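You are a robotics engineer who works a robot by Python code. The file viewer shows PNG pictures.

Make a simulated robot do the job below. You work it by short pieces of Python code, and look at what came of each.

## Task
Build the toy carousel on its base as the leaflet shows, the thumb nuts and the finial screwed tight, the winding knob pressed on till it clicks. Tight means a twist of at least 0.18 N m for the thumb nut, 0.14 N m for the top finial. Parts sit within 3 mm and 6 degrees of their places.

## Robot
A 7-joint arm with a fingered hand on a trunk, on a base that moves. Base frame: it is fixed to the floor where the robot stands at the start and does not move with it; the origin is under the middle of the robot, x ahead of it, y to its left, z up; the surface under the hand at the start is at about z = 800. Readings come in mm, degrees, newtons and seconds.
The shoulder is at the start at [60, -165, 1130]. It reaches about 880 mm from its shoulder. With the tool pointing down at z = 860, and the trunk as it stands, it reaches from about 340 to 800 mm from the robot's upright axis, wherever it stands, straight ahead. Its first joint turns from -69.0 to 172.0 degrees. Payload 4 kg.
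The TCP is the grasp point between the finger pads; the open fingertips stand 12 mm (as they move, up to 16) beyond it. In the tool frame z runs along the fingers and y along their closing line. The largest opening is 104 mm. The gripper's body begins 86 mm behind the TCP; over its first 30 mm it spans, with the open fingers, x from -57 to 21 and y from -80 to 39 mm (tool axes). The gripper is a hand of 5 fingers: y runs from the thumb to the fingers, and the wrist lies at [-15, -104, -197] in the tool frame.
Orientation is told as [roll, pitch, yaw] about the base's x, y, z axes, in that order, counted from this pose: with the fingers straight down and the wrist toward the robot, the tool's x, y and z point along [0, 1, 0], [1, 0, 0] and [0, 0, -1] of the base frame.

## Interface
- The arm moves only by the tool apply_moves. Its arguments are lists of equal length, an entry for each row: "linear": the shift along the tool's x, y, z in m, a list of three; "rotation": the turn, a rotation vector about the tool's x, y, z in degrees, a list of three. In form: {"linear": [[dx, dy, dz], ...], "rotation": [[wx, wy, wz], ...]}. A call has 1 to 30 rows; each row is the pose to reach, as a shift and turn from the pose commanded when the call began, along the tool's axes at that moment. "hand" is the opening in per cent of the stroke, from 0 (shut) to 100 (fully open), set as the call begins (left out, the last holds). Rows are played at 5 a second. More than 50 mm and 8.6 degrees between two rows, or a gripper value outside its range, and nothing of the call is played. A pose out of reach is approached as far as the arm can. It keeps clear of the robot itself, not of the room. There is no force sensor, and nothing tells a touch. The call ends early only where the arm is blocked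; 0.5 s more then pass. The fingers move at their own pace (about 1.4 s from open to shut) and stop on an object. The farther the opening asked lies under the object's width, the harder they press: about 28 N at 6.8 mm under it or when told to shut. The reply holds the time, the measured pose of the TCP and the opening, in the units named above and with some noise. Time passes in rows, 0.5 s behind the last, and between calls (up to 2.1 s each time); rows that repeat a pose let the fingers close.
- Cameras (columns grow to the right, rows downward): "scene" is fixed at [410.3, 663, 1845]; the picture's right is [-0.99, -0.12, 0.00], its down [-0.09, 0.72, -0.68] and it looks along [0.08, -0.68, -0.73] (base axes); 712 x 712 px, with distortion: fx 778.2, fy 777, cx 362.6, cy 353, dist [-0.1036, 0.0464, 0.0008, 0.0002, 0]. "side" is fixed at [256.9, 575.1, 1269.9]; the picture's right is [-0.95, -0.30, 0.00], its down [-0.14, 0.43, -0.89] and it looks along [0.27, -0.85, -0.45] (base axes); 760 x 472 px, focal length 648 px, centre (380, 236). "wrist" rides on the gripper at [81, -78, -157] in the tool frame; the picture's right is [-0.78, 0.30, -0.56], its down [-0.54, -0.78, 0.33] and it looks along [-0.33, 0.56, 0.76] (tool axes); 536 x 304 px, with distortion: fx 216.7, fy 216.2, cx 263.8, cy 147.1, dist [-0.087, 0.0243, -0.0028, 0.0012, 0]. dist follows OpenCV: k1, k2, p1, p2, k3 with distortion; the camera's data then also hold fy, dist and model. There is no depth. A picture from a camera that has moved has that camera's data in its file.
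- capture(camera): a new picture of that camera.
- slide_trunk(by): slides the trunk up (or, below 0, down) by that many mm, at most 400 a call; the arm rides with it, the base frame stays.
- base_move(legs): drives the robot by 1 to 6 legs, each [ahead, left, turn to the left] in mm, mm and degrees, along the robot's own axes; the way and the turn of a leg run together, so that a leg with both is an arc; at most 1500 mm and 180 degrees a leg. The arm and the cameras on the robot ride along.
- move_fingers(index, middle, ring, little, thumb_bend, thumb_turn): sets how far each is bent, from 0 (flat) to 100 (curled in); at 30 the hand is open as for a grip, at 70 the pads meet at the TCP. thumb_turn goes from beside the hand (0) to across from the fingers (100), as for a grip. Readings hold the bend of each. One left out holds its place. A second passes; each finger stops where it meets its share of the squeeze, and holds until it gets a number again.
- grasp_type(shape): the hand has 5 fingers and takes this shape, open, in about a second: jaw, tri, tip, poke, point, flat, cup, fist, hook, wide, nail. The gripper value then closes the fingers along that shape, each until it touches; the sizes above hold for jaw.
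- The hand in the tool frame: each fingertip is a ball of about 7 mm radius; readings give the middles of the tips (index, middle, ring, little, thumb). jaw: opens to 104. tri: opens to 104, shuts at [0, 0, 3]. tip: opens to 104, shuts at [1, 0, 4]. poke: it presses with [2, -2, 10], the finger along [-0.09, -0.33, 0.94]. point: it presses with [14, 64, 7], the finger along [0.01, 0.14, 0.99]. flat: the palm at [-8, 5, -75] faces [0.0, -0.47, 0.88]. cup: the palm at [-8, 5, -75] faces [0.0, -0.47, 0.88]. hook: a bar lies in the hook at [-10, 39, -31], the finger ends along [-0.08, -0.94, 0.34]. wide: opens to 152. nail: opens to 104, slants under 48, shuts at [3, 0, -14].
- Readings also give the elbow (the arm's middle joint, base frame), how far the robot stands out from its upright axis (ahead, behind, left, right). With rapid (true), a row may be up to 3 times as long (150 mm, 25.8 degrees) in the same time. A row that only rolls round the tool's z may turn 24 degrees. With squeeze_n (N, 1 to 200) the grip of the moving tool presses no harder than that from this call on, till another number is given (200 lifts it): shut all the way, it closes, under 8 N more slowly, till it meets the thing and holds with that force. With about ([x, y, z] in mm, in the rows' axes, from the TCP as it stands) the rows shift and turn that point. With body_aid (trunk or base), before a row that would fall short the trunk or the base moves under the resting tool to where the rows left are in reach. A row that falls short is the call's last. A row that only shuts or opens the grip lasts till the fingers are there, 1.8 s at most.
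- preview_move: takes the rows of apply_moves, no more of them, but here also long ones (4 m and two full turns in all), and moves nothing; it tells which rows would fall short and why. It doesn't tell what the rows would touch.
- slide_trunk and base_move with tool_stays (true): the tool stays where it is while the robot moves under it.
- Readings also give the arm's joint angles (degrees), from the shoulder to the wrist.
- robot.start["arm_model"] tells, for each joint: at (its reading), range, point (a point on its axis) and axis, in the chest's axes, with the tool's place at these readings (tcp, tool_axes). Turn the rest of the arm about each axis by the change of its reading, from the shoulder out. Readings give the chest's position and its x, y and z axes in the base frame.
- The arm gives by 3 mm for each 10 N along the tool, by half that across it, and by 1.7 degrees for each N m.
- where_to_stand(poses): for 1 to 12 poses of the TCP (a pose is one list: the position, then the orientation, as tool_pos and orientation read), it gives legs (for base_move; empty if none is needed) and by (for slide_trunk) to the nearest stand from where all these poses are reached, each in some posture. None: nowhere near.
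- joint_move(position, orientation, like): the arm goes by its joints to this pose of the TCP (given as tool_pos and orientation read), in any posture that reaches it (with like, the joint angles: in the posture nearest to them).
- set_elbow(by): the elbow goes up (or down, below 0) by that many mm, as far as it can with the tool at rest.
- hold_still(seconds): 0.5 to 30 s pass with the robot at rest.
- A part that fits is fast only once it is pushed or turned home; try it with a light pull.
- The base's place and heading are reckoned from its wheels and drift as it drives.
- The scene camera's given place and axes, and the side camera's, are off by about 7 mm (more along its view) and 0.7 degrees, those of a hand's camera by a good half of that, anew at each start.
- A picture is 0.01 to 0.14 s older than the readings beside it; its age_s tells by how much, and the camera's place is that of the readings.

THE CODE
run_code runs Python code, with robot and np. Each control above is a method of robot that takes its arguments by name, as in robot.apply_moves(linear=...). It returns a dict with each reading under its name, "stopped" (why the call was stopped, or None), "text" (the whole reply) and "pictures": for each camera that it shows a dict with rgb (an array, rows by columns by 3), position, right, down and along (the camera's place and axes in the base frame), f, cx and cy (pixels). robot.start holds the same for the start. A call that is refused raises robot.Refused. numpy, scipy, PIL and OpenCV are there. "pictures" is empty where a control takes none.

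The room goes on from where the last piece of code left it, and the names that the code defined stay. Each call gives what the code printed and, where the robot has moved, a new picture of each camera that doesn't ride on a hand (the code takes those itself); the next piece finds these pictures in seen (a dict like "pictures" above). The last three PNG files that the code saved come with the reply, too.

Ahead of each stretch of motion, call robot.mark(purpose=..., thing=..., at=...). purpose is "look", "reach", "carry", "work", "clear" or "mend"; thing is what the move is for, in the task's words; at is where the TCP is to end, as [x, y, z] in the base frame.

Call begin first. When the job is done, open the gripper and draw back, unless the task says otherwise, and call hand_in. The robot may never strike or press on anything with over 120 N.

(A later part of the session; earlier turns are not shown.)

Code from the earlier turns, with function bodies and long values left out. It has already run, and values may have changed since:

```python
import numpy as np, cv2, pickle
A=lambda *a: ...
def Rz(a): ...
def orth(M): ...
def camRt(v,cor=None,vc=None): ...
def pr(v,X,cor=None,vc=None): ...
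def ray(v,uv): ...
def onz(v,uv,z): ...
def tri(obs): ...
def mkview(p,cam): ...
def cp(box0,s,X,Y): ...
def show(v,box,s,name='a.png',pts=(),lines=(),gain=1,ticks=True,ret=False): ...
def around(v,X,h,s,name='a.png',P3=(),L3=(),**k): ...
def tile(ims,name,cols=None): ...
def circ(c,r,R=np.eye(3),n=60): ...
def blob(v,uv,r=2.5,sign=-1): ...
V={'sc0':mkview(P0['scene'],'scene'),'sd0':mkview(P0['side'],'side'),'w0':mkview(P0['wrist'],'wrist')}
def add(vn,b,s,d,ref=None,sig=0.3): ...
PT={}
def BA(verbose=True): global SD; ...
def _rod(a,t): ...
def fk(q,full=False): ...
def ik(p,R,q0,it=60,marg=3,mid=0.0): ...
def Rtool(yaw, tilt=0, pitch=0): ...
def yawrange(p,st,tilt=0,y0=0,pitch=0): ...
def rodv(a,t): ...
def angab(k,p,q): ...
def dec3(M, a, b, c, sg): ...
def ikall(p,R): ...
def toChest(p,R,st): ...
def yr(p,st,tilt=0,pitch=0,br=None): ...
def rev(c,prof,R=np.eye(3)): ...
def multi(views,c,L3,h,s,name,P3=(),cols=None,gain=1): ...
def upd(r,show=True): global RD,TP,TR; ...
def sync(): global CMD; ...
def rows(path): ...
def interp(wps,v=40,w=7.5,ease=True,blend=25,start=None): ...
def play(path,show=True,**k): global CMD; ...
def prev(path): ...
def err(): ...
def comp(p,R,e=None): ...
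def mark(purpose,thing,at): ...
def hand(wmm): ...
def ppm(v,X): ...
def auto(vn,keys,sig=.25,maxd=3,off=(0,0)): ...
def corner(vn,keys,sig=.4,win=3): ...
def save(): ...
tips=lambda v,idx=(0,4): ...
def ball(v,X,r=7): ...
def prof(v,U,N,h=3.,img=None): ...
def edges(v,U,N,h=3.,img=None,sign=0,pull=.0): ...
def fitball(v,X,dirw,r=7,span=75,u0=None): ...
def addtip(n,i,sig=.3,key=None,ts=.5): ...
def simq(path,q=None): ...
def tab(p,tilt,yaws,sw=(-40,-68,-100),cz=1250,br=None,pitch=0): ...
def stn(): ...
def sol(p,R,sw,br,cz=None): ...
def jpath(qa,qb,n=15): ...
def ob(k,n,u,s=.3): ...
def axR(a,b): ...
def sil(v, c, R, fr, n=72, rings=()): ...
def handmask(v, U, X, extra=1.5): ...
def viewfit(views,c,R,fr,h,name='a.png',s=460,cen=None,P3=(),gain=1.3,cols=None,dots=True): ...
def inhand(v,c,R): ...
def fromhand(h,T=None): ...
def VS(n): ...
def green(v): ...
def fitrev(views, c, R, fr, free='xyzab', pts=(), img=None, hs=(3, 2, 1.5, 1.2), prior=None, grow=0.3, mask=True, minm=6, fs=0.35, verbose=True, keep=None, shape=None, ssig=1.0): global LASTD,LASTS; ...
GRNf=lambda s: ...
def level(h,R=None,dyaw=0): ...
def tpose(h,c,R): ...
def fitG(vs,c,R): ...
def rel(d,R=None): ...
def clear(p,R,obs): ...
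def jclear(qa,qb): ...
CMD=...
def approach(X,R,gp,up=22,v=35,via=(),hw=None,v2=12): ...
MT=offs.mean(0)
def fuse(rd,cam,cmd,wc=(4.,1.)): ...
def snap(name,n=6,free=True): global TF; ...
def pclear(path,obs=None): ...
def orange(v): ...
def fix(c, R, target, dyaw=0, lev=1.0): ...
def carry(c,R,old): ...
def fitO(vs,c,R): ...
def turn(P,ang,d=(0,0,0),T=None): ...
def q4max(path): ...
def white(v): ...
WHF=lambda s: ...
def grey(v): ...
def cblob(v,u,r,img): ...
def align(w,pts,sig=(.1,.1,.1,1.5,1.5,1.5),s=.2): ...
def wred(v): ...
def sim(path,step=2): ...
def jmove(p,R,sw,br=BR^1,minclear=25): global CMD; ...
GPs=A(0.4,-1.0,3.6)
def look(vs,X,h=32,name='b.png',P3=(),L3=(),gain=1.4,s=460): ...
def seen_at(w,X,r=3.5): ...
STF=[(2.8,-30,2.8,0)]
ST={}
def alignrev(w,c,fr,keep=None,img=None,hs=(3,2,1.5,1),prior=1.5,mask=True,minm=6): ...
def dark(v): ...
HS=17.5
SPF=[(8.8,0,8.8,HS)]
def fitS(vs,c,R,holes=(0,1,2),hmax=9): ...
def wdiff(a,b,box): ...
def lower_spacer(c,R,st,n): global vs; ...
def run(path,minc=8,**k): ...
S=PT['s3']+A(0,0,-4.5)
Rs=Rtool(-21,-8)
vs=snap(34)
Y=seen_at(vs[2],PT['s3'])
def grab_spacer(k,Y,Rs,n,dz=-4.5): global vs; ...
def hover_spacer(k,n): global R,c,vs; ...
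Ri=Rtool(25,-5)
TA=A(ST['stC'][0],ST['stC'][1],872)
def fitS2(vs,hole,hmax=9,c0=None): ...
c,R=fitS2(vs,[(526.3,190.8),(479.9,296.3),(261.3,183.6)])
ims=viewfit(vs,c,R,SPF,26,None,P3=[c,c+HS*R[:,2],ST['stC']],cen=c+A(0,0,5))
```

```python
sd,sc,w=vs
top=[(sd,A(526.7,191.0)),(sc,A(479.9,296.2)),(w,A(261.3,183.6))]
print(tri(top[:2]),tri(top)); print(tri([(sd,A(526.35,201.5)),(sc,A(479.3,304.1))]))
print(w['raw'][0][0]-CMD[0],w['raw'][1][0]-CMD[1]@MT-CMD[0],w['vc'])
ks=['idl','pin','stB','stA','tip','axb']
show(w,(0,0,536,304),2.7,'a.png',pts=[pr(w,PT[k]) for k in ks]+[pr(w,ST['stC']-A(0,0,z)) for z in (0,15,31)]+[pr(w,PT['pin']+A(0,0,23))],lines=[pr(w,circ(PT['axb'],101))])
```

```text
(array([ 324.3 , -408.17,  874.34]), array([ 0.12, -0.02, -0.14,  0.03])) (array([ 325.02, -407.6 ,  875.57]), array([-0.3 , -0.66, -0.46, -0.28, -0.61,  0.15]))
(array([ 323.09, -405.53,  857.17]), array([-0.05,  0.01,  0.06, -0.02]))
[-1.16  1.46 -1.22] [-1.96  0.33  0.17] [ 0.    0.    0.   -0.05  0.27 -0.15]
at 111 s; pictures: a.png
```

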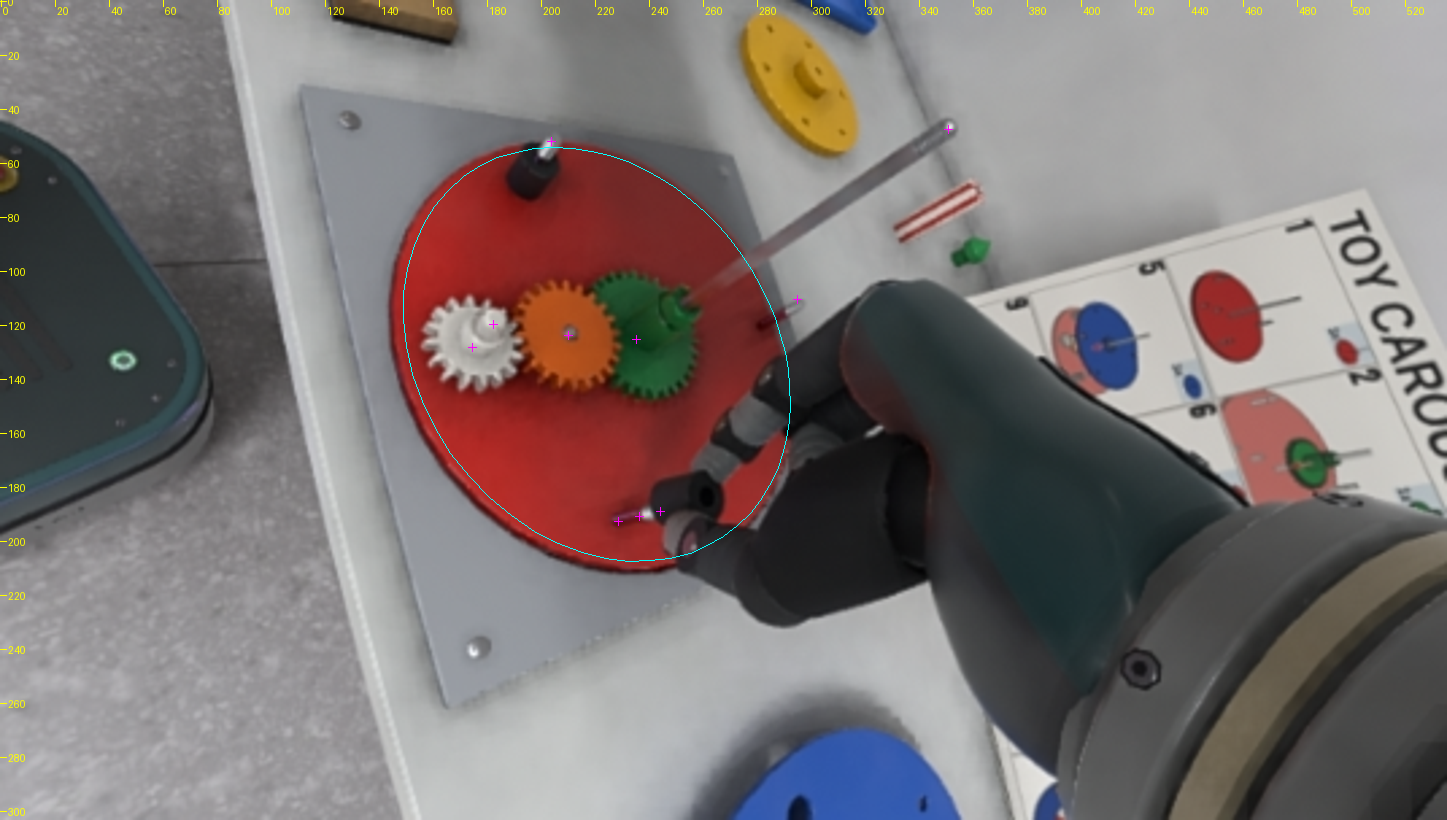

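```python
def fitS3(vs,hole,hmax=9):
    pts=[(v,(0,0,HS),A(u),.2) for v,u in zip(vs,hole) if u is not None]
    top,e=tri([(p[0],p[2]) for p in pts]); print(top,e)
    return fitrev(vs,top-A(0,0,HS),np.eye(3),SPF,pts=pts,img=dark,hs=(3,2.5,2,1.5),fs=.4,grow=.25,prior=[4,4,3,10,10],minm=6,keep=lambda v,L,U,N:L[:,2]<hmax,mask=False)
align(w,[(PT['idl'],A(210.4,122.9)),(PT['pin']+A(0,0,23),A(181.7,118.8)),(PT['tip'],A(350.7,47)),(ST['stC']-A(0,0,9),A(238.8,190.2))],s=.4)
c,R=fitS3(vs,[(526.7,191.0),(479.9,296.2),(261.3,183.6)])
print('off',c-ST['stC'])
viewfit(vs,c,R,SPF,26,'a.png',P3=[c,c+HS*R[:,2],ST['stC'],ST['stC']-A(0,0,31)],cen=c+A(0,0,-3))
```

```text
align [-0.16 -0.63 -0.03] [-0.01  0.   -0.06] res [-0.58  0.42  0.34  0.23  0.07 -0.2   0.1  -0.34]
[ 325.12 -408.08  875.42] [-0.34 -0.69 -0.52 -0.41 -0.7   0.16]
fit c [ 323.33 -406.39  857.88] axis [ 6.   -5.42] g [ 0.41  0.37 -0.36] sd [0.27 0.33 0.21 1.33 1.16] n [45, 44, 42] med [0.4, 0.32, 0.14] 
off [-4.88  3.82 15.28]
at 111 s; pictures: a.png
```

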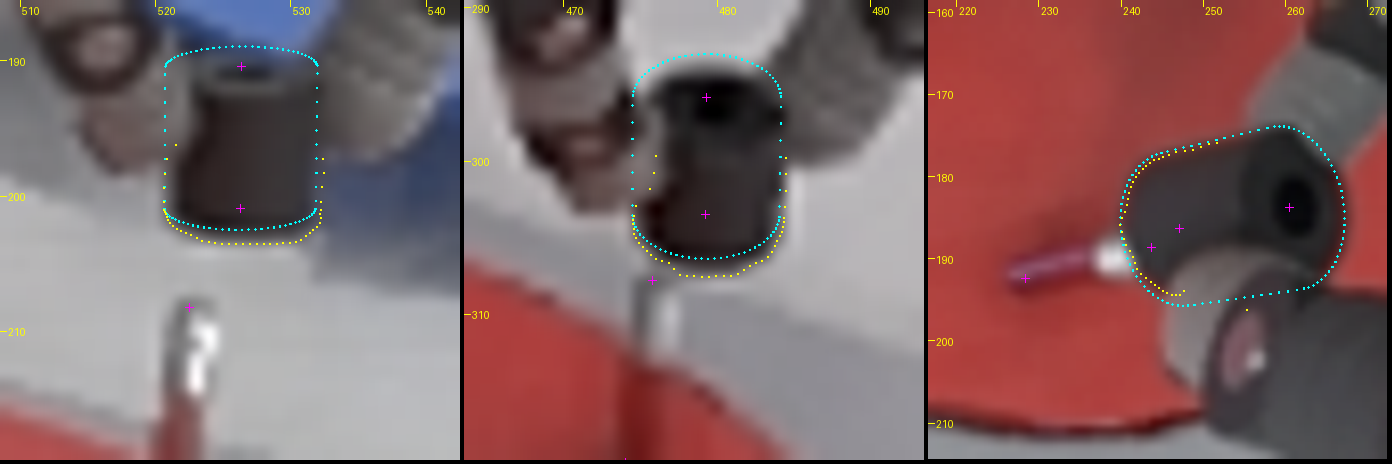

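```python
c=A(323.1,-405.8,857.0); R=axR(6.5,5); old=CMD
T=fix(c,R,A(ST['stC'][0],ST['stC'][1],848))
play(interp([T],v=5,w=4)); c,R=carry(c,R,old)
vs=snap(37); sd,sc,w=vs
print(wdiff(V['w36'],w,(248,178,266,189)))
alignrev(w,ST['stC'],STF,keep=lambda v,L,U,N:(L[:,2]>-29)&(L[:,2]<-12),hs=(2,1.5,1))
ims=viewfit(vs,c,R,SPF,24,None,P3=[c,c+HS*R[:,2],ST['stC'],ST['stC']-A(0,0,31)],cen=c,dots=False)+multi(vs,c,[],24,460,None,gain=1.6); tile(ims,'a.png',3)
```

```text
t 111.9 pos [ 331.6 -412.8  867.1] ori [-13.  -2.  25.] err [-1.01 -0.69 -0.31] [ 0.08 -0.21 -0.12] w 11.5 cz 1253.4 q [  80  130 -127  121  112  -12  -72] 
(array([0., 1.]), 0.89)
wrist shift [-0.24 -0.47  0.  ]
at 112 s; pictures: scene, side, a.png
```

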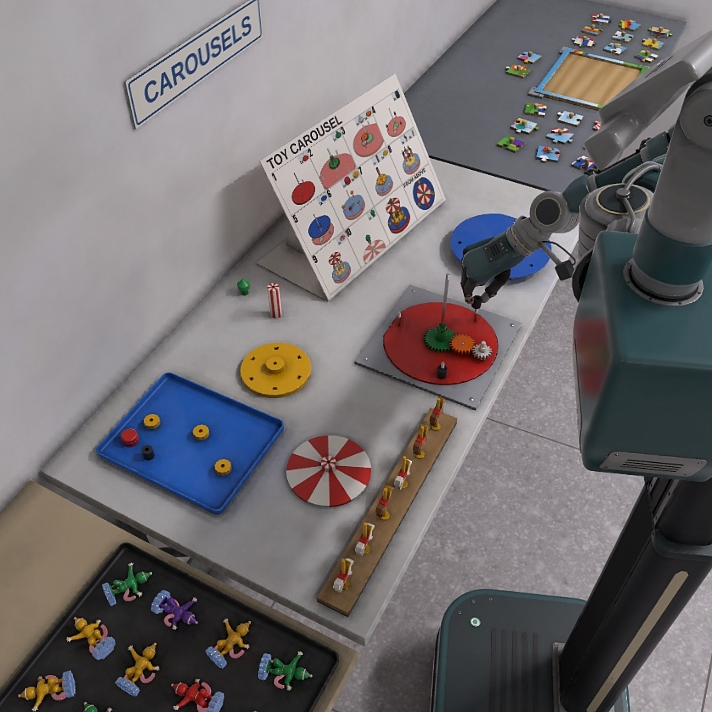

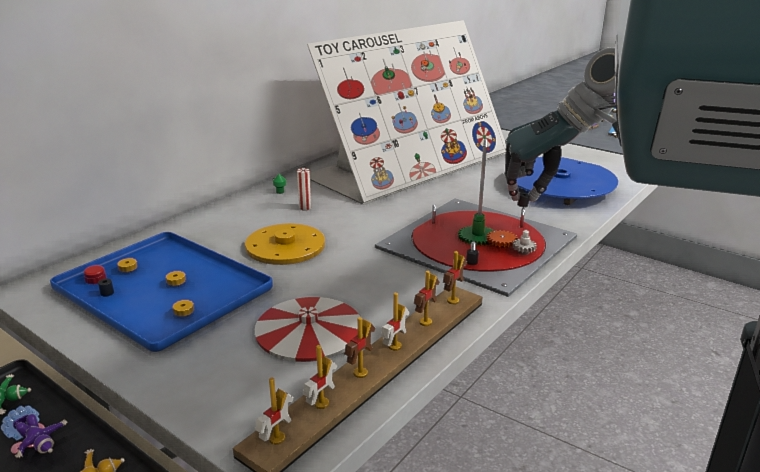

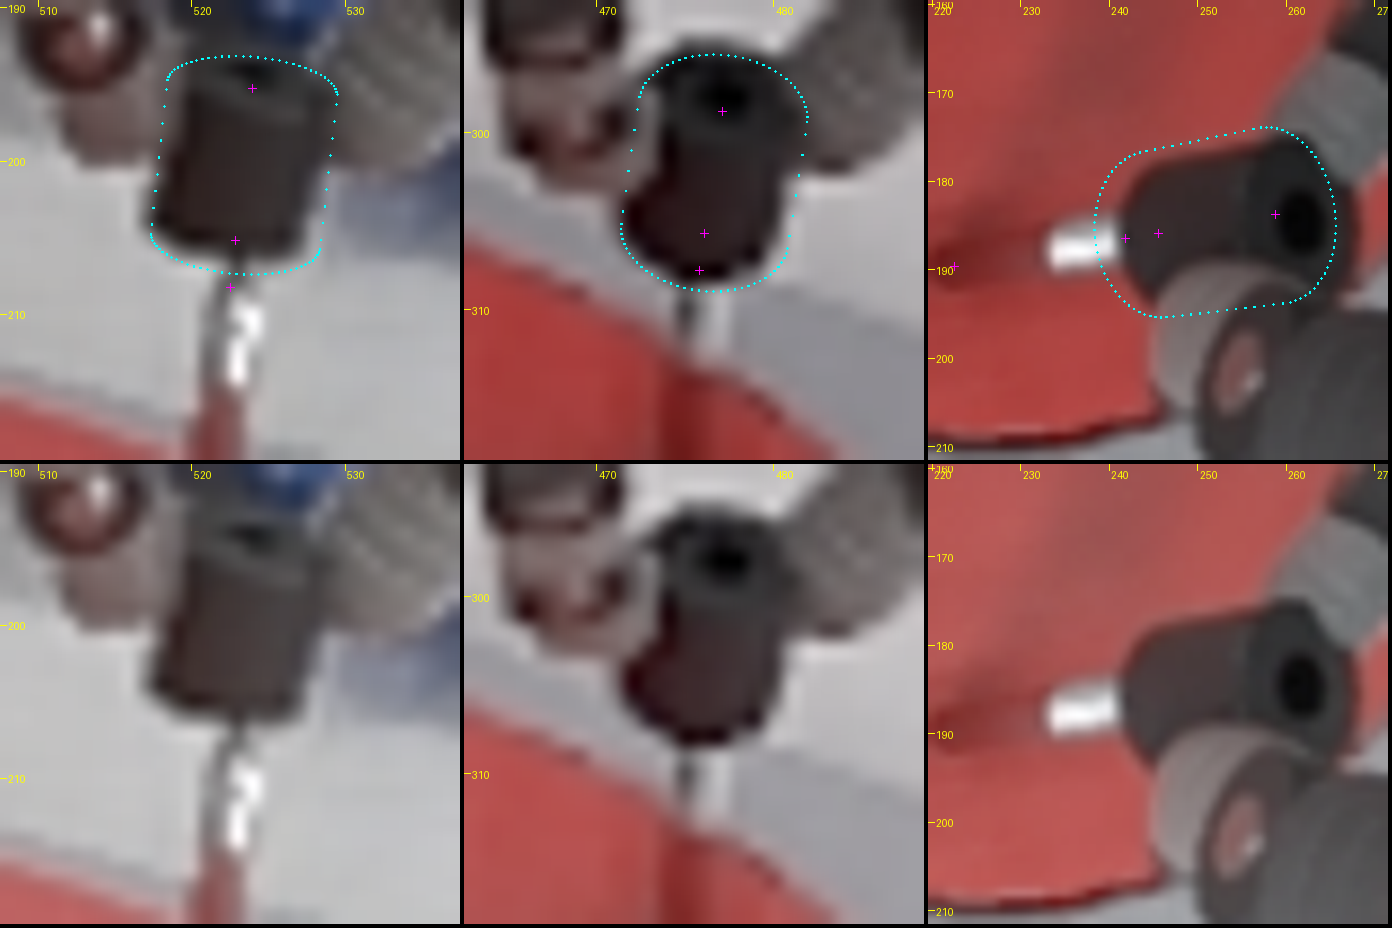

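```python
c,R=fitS3(vs,[(524,194.2),(477.3,297.9),(261.6,184.6)]); print('off',c-ST['stC'],RD['fingertips'])
viewfit(vs,c,R,SPF,24,'a.png',P3=[c,c+HS*R[:,2],ST['stC'],ST['stC']-A(0,0,31)],cen=c+A(0,0,-3))
```

```text
[ 328.58 -411.62  867.33] [-0.07 -0.31 -0.24 -0.34 -0.36  0.  ]
fit c [ 329.55 -412.23  849.47] axis [-2.61  1.61] g [ 0.22  0.39 -0.27] sd [0.26 0.33 0.22 1.32 1.12] n [46, 42, 39] med [0.27, 0.31, 0.26] 
off [ 1.34 -2.03  6.87] [[0.8, 10.0, 4.4], [-7.2, -3.5, -59.4], [-26.0, -4.6, -66.1], [-36.8, -6.1, -70.1], [3.9, -14.4, 3.1]]
at 112 s; pictures: a.png
```

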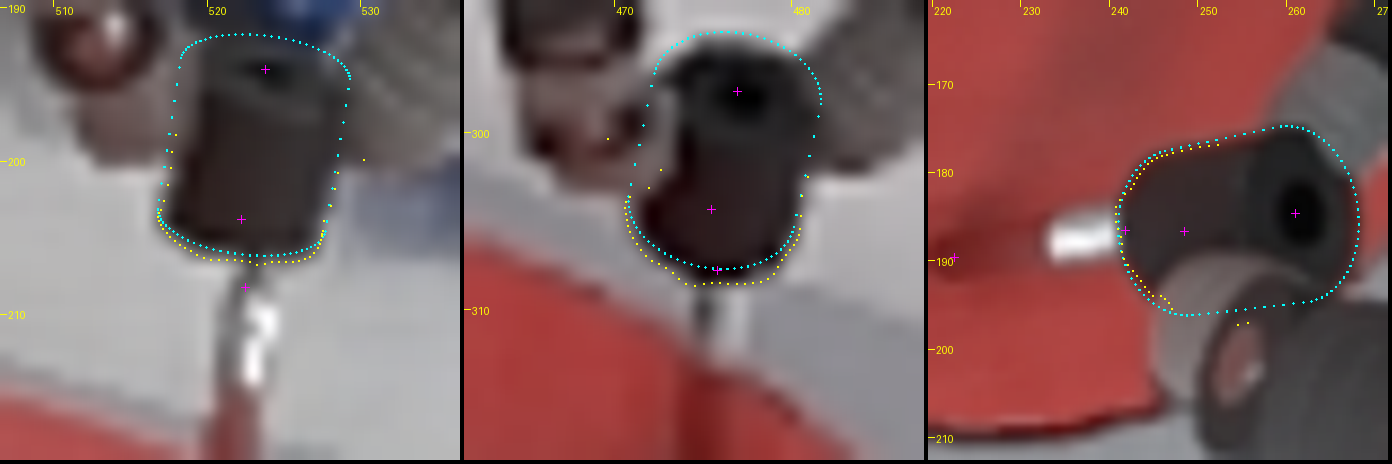

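```python
c=c+A(0,0.35,-0.3)
def lower_spacer(c,R,st,n,box=(250,178,268,189)):
    global vs,cc,RR
    w0_=vs[2]; old=CMD; T=fix(c,R,A(st[0],st[1],845),lev=.8)
    play([(T[0]+A(0,0,z),T[1]) for z in ((7,) if c[2]>854 else ())+(2,0,-1.5,-3,-5,-7.5)]); c,R=carry(c,R,old)
    vs=snap(n,free=False); d=wdiff(w0_,vs[2],box); print('in hand',d)
    if np.abs(d[0]).max()<=1 and err()[0][2]<2.5:
        old=CMD; play([rel((0,0,-z)) for z in (4,11,18,23,25.5,26.5)]); c,R=carry(c,R,old)
        vs=snap(n+1,free=False)
    print(c); cc,RR=c,R
    ims=viewfit(vs,c,R,SPF,26,None,P3=[c,st],cen=c+A(0,0,10),dots=False)+multi(vs,c+A(0,0,10),[],26,460,None,gain=1.6); tile(ims,'a.png',3)
lower_spacer(c,R,ST['stC'],38)
```

```text
t 113.4 pos [ 331.4 -410.4  855. ] ori [-10.9  -0.6  25. ] err [-0.53  0.44 -0.61] [ 0.09 -0.15 -0.08] w 12.8 cz 1253.4 q [  79  127 -128  119  113  -12  -70] 
in hand (array([1., 0.]), 0.97)
t 114.7 pos [ 332.2 -410.9  829.2] ori [-10.9  -0.6  25. ] err [ 0.27 -0.06  0.09] [ 0.09 -0.15 -0.08] w 12.0 cz 1253.4 q [  85  125 -135  116  113  -10  -73] 
[ 328.21 -410.2   811.  ]
at 115 s; pictures: scene, side, a.png
```

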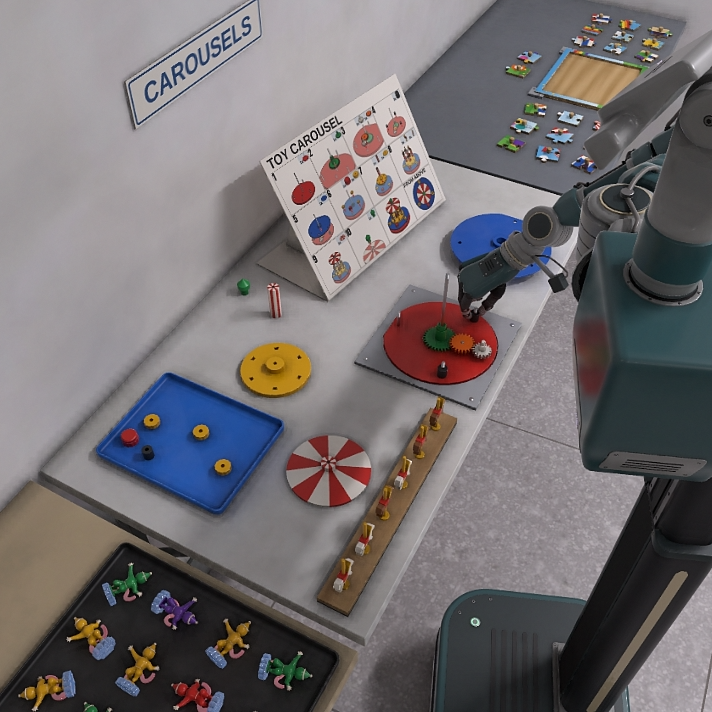

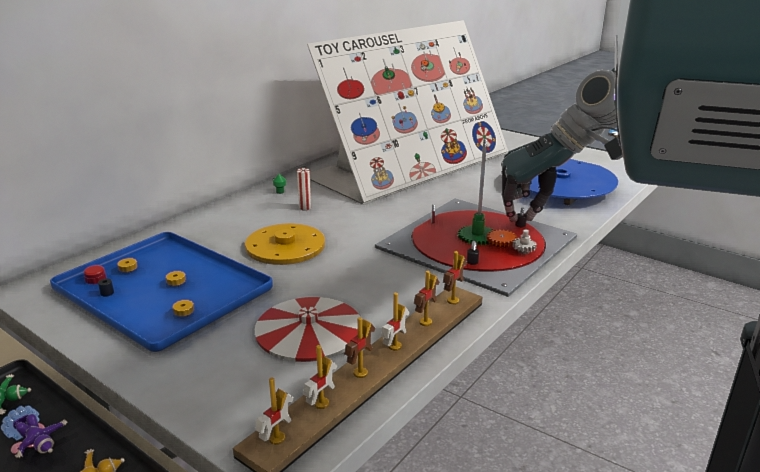

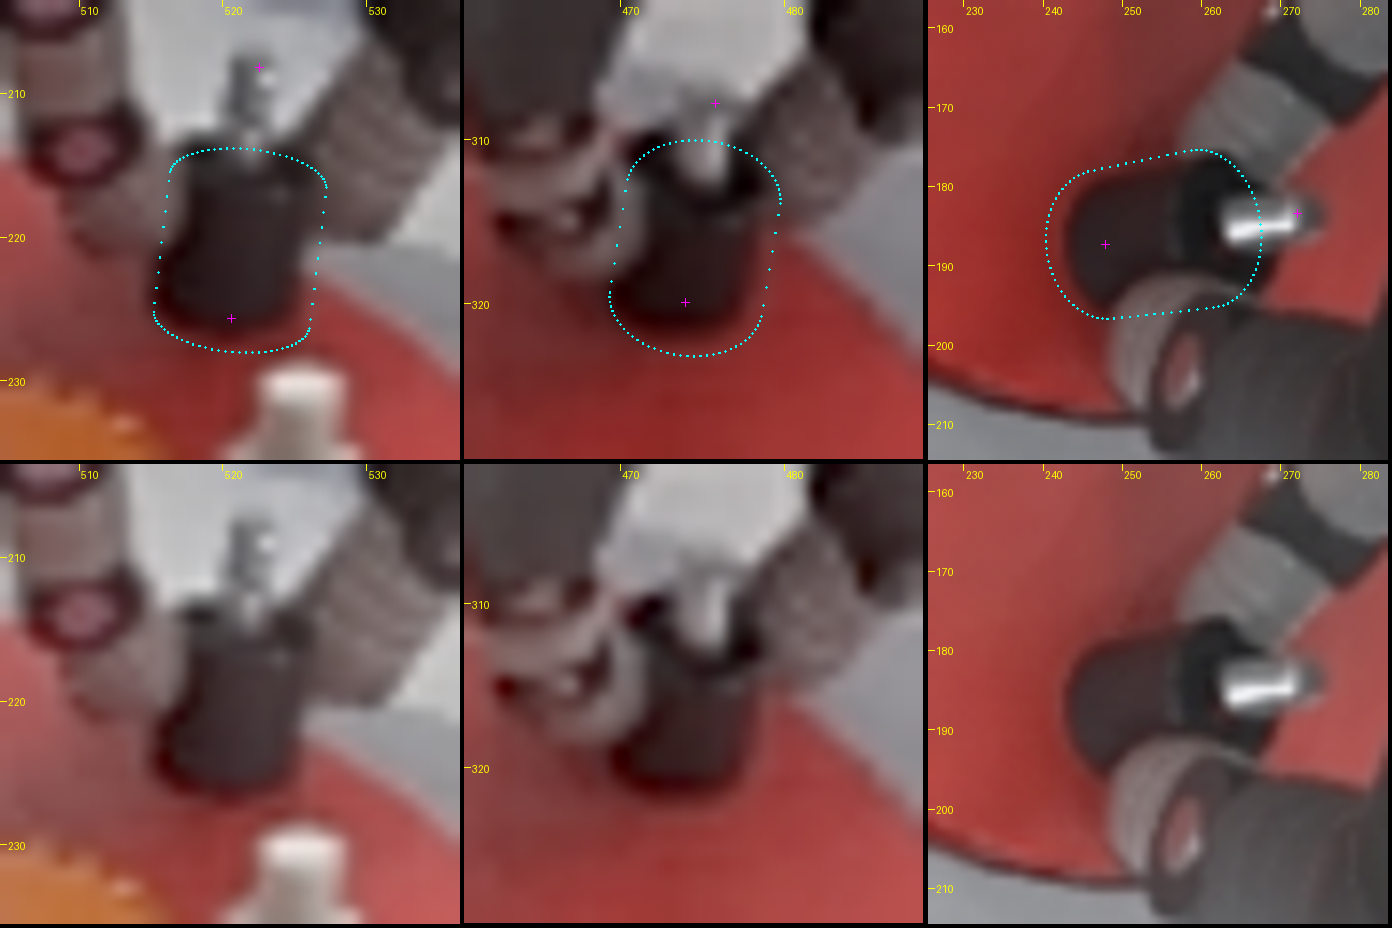

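```python
mark('clear','spacer',(335,-415,880))
play([rel((0,0,-1.2)),rel((0,0,-1.2))]+interp([rel((0,0,28))],v=16),hand=hand(30))
S=PT['s1']+A(0,0,-4.5); Rs=Rtool(20,-3)
mark('reach','spacer',S)
run(interp([(A(350,-430,900),Rtool(30,-5)),(A(430,-445,925),Rtool(35,-3)),(A(540,-360,930),Rtool(35,-3)),(S+A(-50,-40,70),Rs),(S-Rs@GPs+A(0,0,22),Rs)],v=46))
vs=snap(40); Y=seen_at(vs[2],PT['s1']); look(vs,S+A(0,0,10),P3=[PT['s1']],L3=[circ(PT['s1'],8.8)])
```

```text
t 116.2 pos [ 331.4 -412.7  858.5] ori [-10.9  -0.6  25. ] err [-0.53 -1.86  1.39] [ 0.09 -0.15 -0.08] w 29.3 cz 1253.3 q [  80  127 -128  119  112  -12  -70] 
end q [ 72  21 -96  54  64 -36  27] min margins [ 87  20  24  27  43  73 101] elbow-axle 221 elbow end [ 493.57 -229.16 1152.06] err 0.0 {'leaf': 127, 'axle': 33, 'horse': 208}
t 120.9 pos [847.3 -32.1 845.5] ori [-3.  -0.1 20. ] err [ 0.67 -1.13  1.03] [ 0.03 -0.09  0.  ] w 29.4 cz 1253.8 q [ 71  22 -94  57  60 -38  28] 
seen [0.03 0.36 0.  ]
at 121 s; pictures: scene, side, b.png
```

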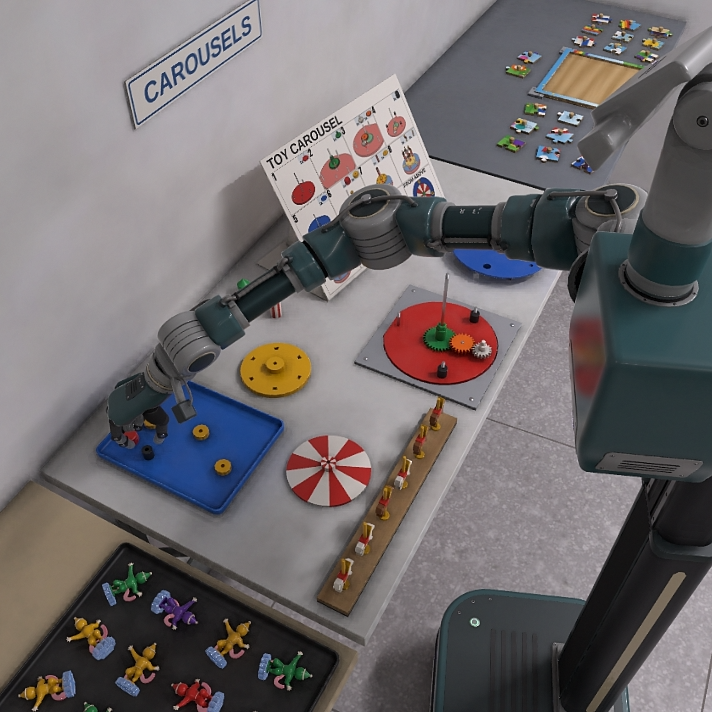

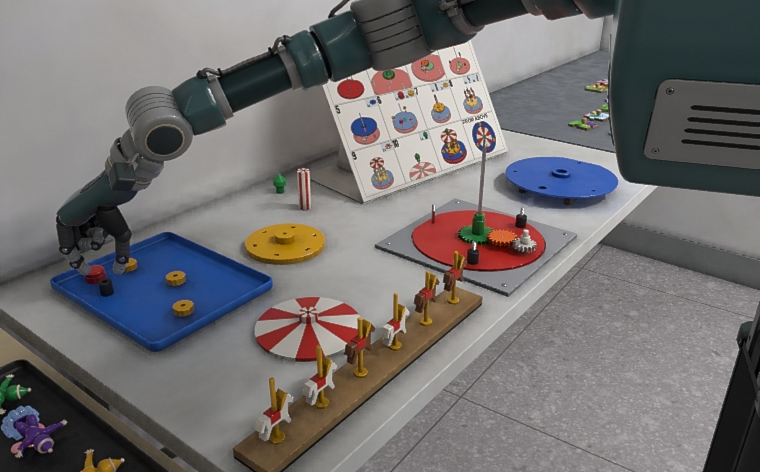

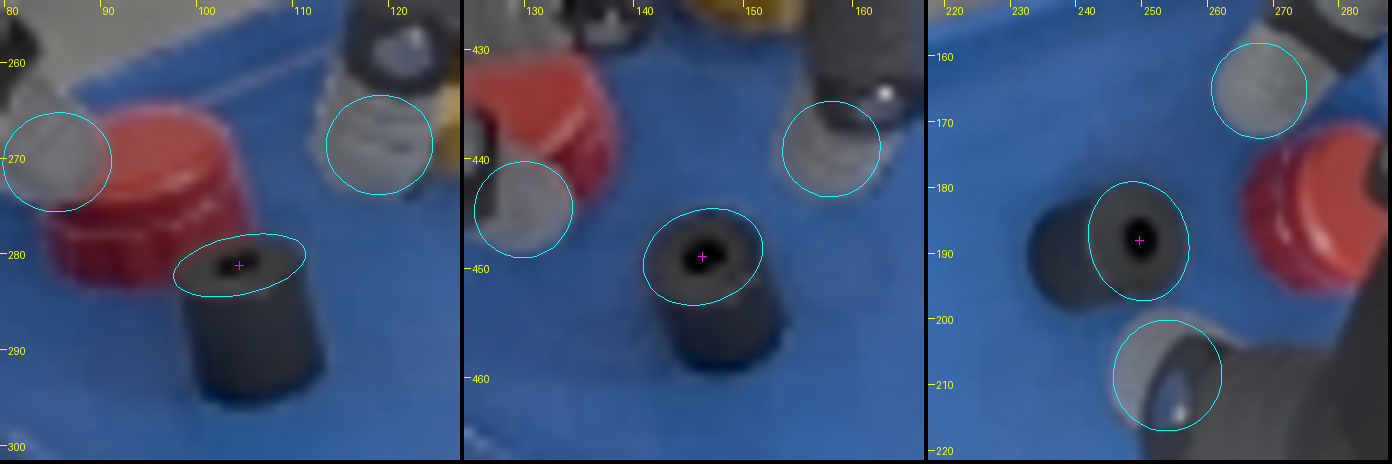

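```python
S=(Y*.7+PT['s1']*.3)+A(0,0,-5)
play(interp([(S-Rs@GPs,Rs)],v=12)); vs=snap(41); u=seen_at(vs[2],PT['s1'])
assert np.linalg.norm((u-S)[:2])<2.5
play([CMD],hand=0,squeeze_n=9); print(RD['fingertips'])
Ri=Rtool(62,-3); TA=A(ST['stB'][0],ST['stB'][1],870)
mark('carry','spacer',(TA[0],TA[1],826))
run(interp([rel((0,0,25)),(A(770,-100,900),Rtool(30,-3)),(A(540,-320,915),Ri),(TA-Ri@GPs+A(10,8,18),Ri),(TA-Ri@GPs,Ri)],v=42)); print(RD['fingertips'])
vs=snap(42); alignrev(vs[2],ST['stB'],STF,keep=lambda v,L,U,N:(L[:,2]>-29)&(L[:,2]<-3),hs=(2,1.5,1))
c=TF[0]+TF[1]@GPs-A(0,0,13); R=np.eye(3)
ims=viewfit(vs,c,R,SPF,26,None,P3=[c,c+HS*R[:,2],ST['stB'],ST['stB']-A(0,0,31)],cen=c-A(0,0,5),dots=False)+multi(vs,c-A(0,0,5),[],26,460,None,gain=1.6); tile(ims,'a.png',3)
```

```text
t 122.0 pos [847.7 -29.5 821.5] ori [-3.  -0.1 20. ] err [ 1.06  1.22 -0.47] [ 0.03 -0.09 -0.  ] w 29.4 cz 1251.7 q [ 70  21 -96  54  61 -35  28] 
seen [-0.24  0.28  0.  ]
t 123.5 pos [847.5 -29.9 821.3] ori [-3.  -0.1 20. ] err [ 0.86  0.82 -0.67] [ 0.03 -0.09 -0.  ] w 10.3 cz 1251.6 q [ 70  21 -96  54  61 -35  28] 
[[1.6, 11.0, 4.8], [-8.7, -4.0, -51.7], [-25.3, -6.5, -59.6], [-36.2, -7.7, -66.3], [-0.3, -14.9, 2.3]]
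end q [  68   98 -103   99  135  -42  -94] min margins [93 45 44 40 29 71 78] elbow-axle 222 elbow end [ 164.19 -463.45 1257.35] err 0.0 {'leaf': 148, 'axle': 55, 'horse': 205}
t 127.0 pos [ 470.4 -377.   872.3] ori [-3.  -0.1 61.9] err [ 0.25  1.65 -1.32] [ 0.09 -0.05 -0.1 ] w 10.8 cz 1248.9 q [ 61  98 -97 101 135 -41 -93] 
[[1.6, 11.0, 4.8], [-8.3, -2.8, -57.9], [-25.2, -4.2, -65.9], [-36.7, -6.1, -71.4], [-0.3, -14.9, 2.3]]
wrist shift [-0.31  1.02  0.  ]
at 127 s; pictures: scene, side, a.png
```

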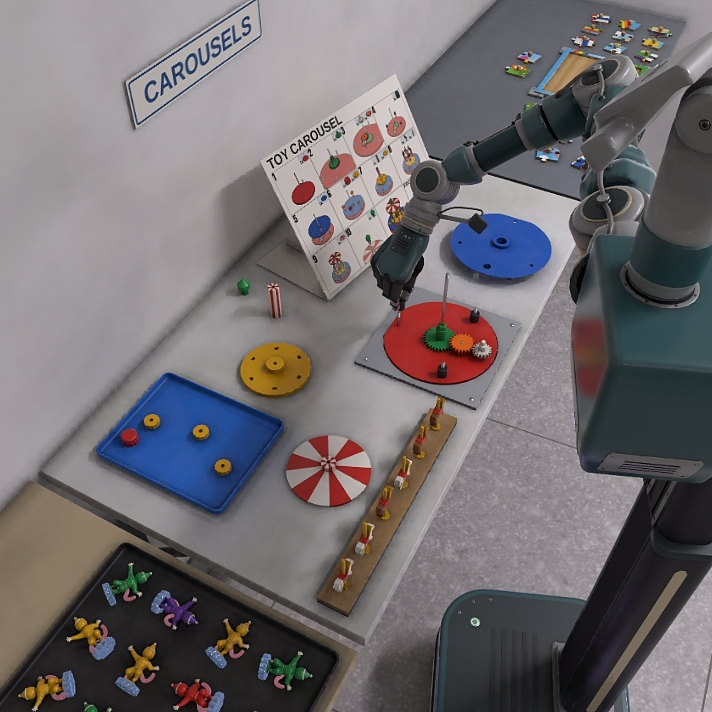

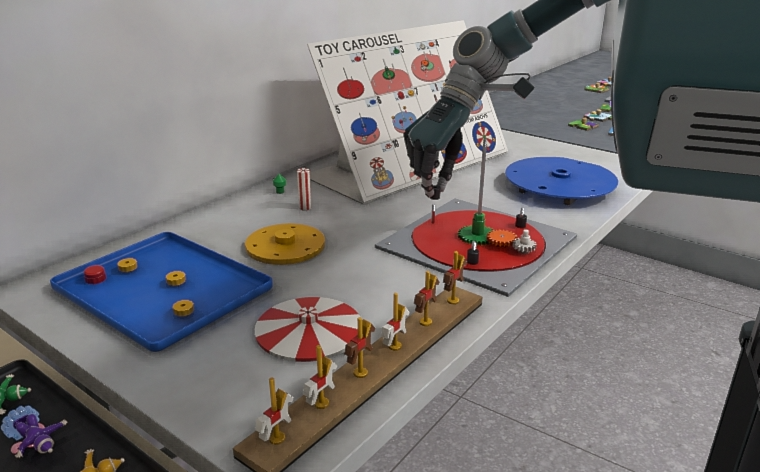

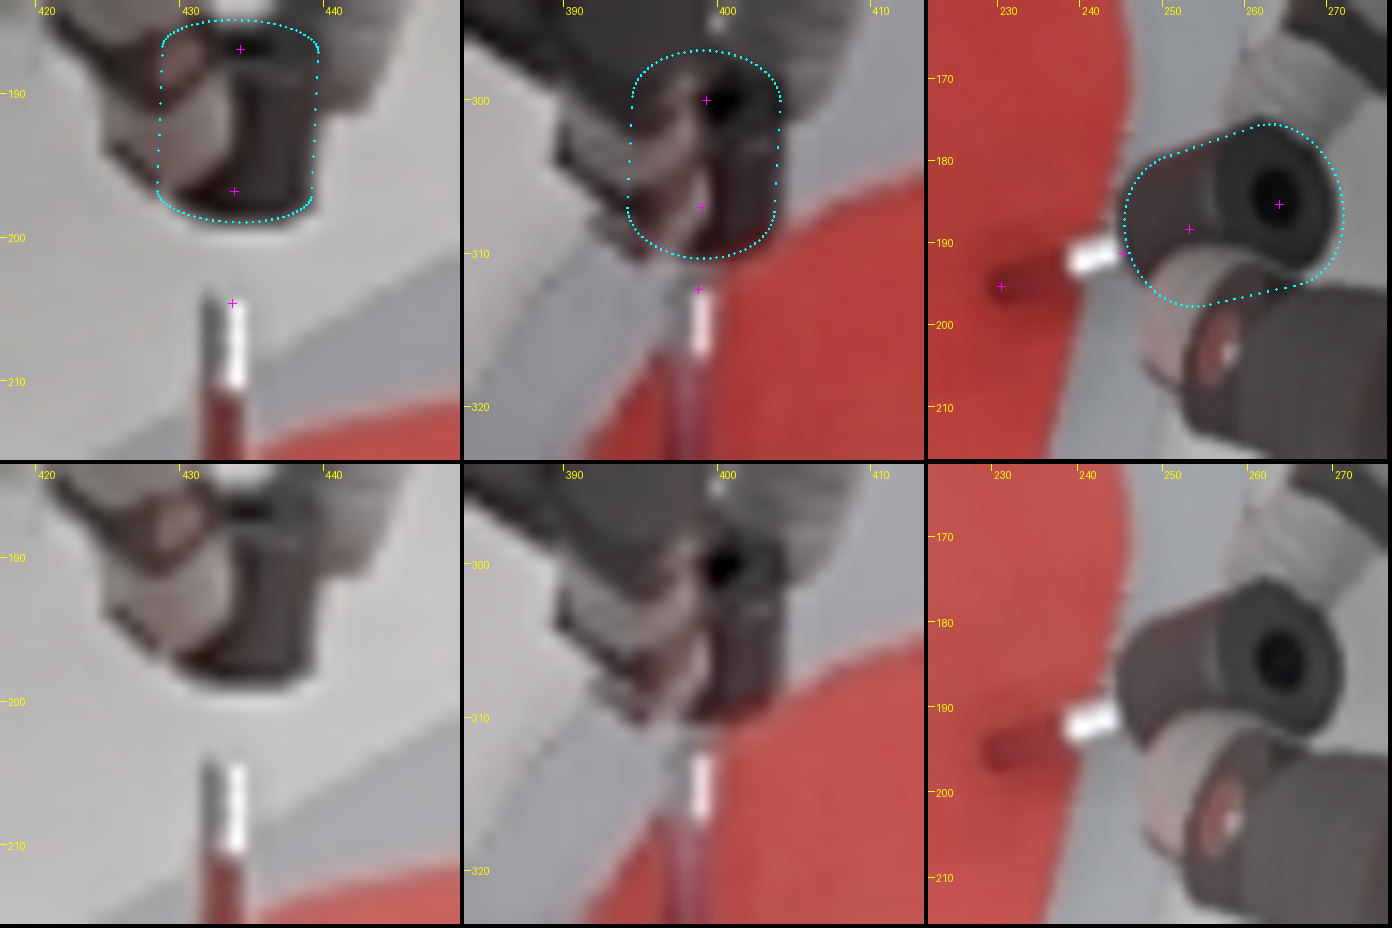

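```python
def shift(a,b,box):
    x0,y0,x1,y1=box; g=lambda v:cv2.GaussianBlur(v['rgb'].astype(np.float32).mean(2),(0,0),.8)[y0:y1,x0:x1]
    M=np.eye(2,3,dtype=np.float32)
    try: cc,M=cv2.findTransformECC(g(a),g(b),M,cv2.MOTION_TRANSLATION,(3,50,1e-5),None,1)
    except Exception: return A(np.nan,np.nan)
    return M[:,2].astype(float)
for n in (1,6,9,11,17,21,24,27,31,36,37,40,42):
    print(n,shift(V['sd0'],V['sd%d'%n],(250,370,340,440)),shift(V['sd0'],V['sd%d'%n],(0,370,90,465)),'|',shift(V['sc0'],V['sc%d'%n],(125,20,265,120)),shift(V['sc0'],V['sc%d'%n],(320,520,390,600)))
```

```text
1 [-0.15  0.18] [-0.02 -0.02] | [ 0. -0.] [-0.16  0.19]
6 [-0.06  0.09] [-0.07 -0.02] | [-0. -0.] [-0.17 -0.  ]
9 [-0.06  0.13] [-0.09 -0.03] | [-0. -0.] [-0.14  0.04]
11 [-0.04  0.12] [-0.09 -0.01] | [-0. -0.] [-0.16  0.  ]
17 [-0.05  0.08] [-0.07 -0.01] | [-0. -0.] [-0.17 -0.02]
21 [-0.05  0.08] [-0.09 -0.02] | [-0.  0.] [-0.16 -0.  ]
24 [-0.06  0.15] [-0.09 -0.01] | [-0. -0.] [-0.15  0.02]
27 [-0.04  0.12] [-0.07 -0.01] | [-0. -0.] [-0.16 -0.  ]
31 [-0.06  0.1 ] [-0.06 -0.01] | [-0. -0.] [-0.18 -0.01]
36 [-0.05  0.15] [-0.07 -0.03] | [-0. -0.] [-0.16  0.01]
37 [-0.05  0.14] [-0.07 -0.  ] | [-0. -0.] [-0.15  0.02]
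40 [-0.06  0.07] [-0.07 -0.03] | [ 0. -0.] [-0.16 -0.01]
42 [-0.03  0.11] [-0.06 -0.02] | [ 0. -0.] [-0.19  0.03]
at 127 s; pictures: none, as the robot has not moved
```

```python
ST['stB']+=A(.6,0,0); ST['stC']+=A(.6,0,0)
alignrev(vs[2],ST['stB'],STF,keep=lambda v,L,U,N:(L[:,2]>-29)&(L[:,2]<-3),hs=(2,1.5,1))
c,R=fitS3(vs,[(434.6,186.7),(400,300),blob(vs[2],(263.8,184.7),4.5)]); print('off',c-ST['stB'])
viewfit(vs,c,R,SPF,24,'b.png',P3=[c,c+HS*R[:,2],ST['stB'],ST['stB']-A(0,0,31)],cen=c+A(0,0,-3))
if np.linalg.norm((c-ST['stB'])[:2])<2.5 and np.degrees(np.hypot(*R[:2,2]))<5: lower_spacer(c,R,ST['stB'],43)
```

```text
wrist shift [-0.27  0.89  0.  ]
[ 468.72 -378.34  875.  ] [ 0.15 -0.01 -0.18  0.   -0.01 -0.01]
fit c [ 468.82 -378.85  857.19] axis [0.13 1.68] g [0.13 0.08 0.33] sd [0.33 0.28 0.2  1.13 1.28] n [41, 39, 33] med [0.32, 0.31, 0.14] 
off [-1.27  0.59 14.59]
t 128.7 pos [ 469.6 -379.6  854. ] ori [-2.4 -0.9 61.9] err [-1.8   0.02  0.07] [-0.27  0.21 -0.09] w 10.8 cz 1248.9 q [  61   96 -100   98  139  -40  -98] 
in hand (array([0., 0.]), 0.82)
t 130.2 pos [ 472.  -380.   827.5] ori [-2.6 -1.2 61.8] err [ 0.6  -0.38  0.07] [-0.1  -0.11 -0.2 ] w 10.8 cz 1248.9 q [  59   92 -102   94  144  -38 -104] 
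[ 470.1  -379.43  811.  ]
at 130 s; pictures: scene, side, b.png, a.png
```

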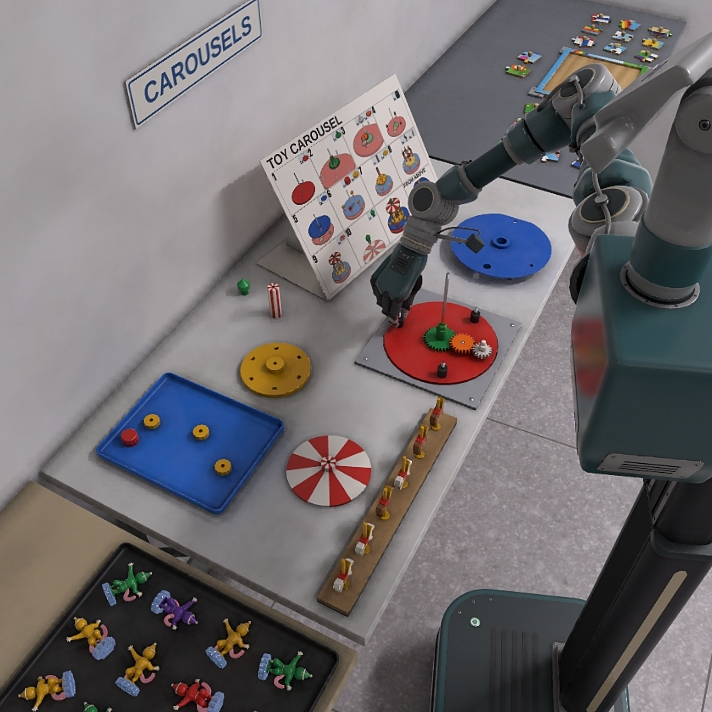

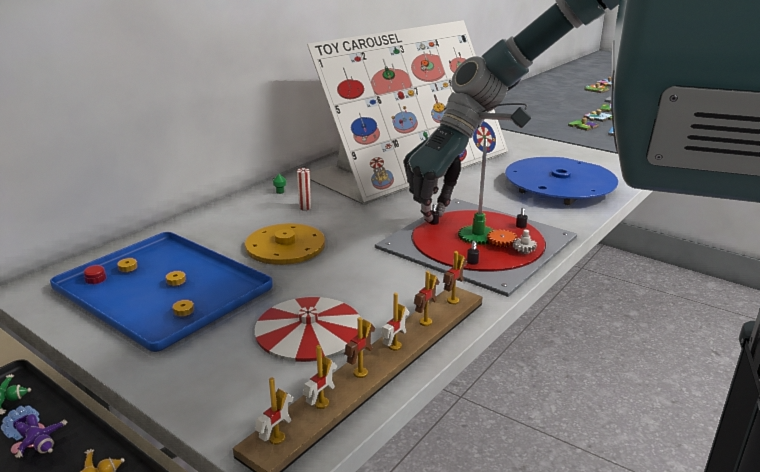

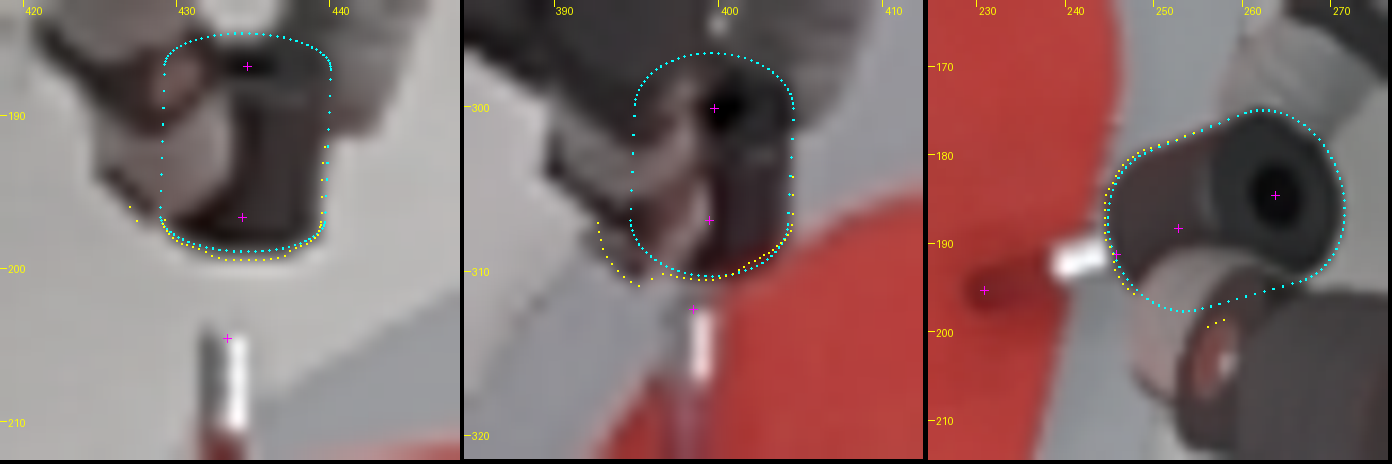

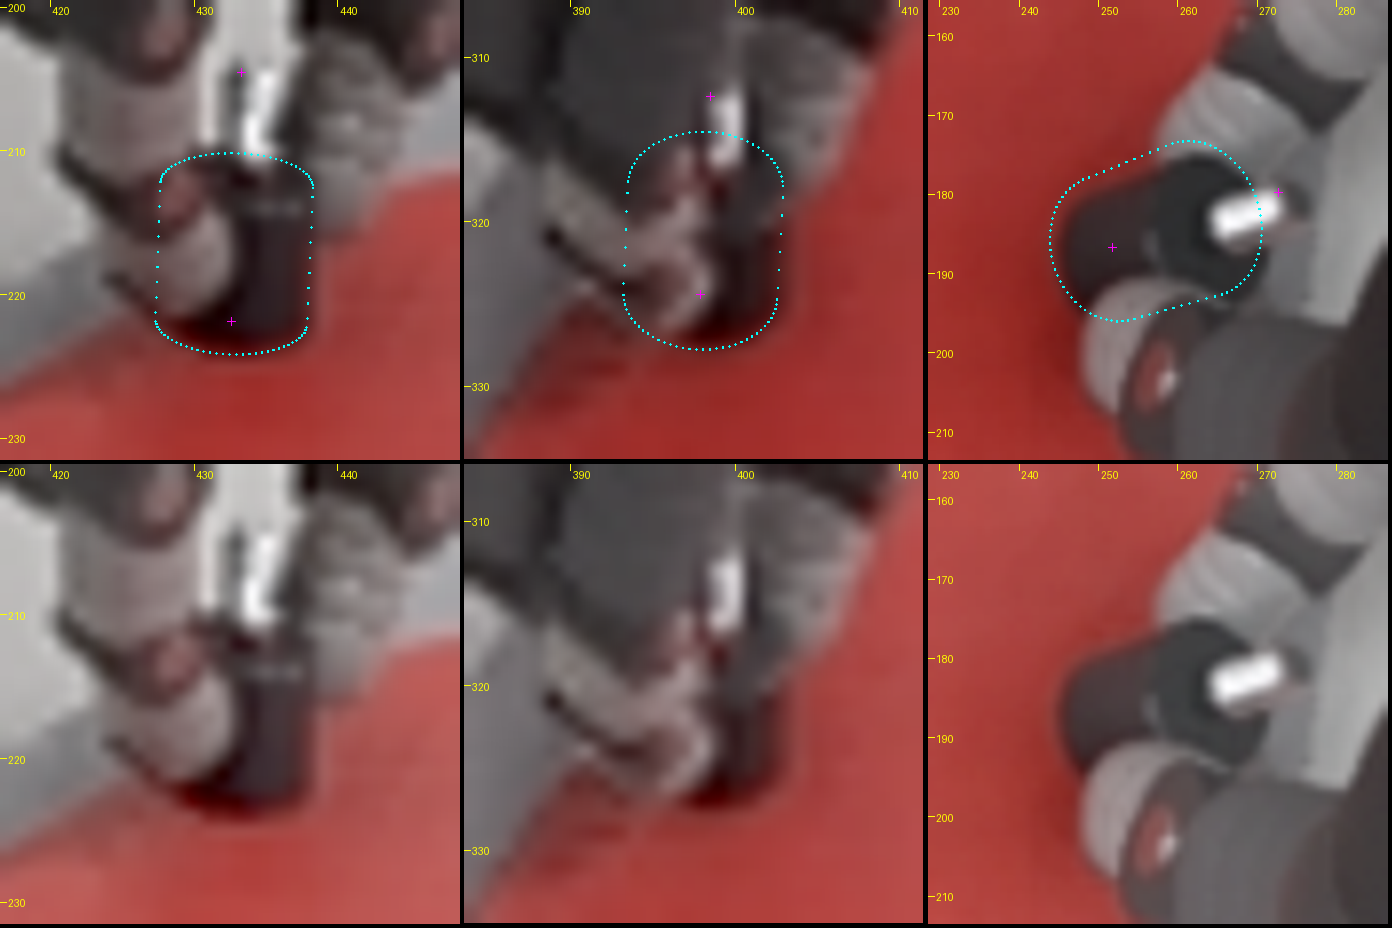

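```python
mark('clear','spacer',(465,-400,890))
play([rel((0,0,-.5)),rel((0,0,-.5))]+interp([rel((0,0,28)),(A(460,-420,895),Rtool(50,0))],v=22),hand=hand(30))
vs=snap(45,n=12); sd,sc,w=vs
tile([show(sd,(498,148,626,212),10.5,ret=True,gain=1.3)],'a.png')
tile([show(sc,(444,206,558,288),11,ret=True,gain=1.3)],'b.png')
show(w,(0,0,536,304),2.7,'c.png')
```

```text
t 133.4 pos [ 458.9 -420.2  894.5] ori [ 0.1  0.  50.1] err [-1.1 -0.2 -0.5] [0.06 0.08 0.1 ] w 28.0 cz 1248.9 q [ 60 102 -94  98 139 -43 -87]
at 133 s; pictures: scene, side, a.png, b.png, c.png
```

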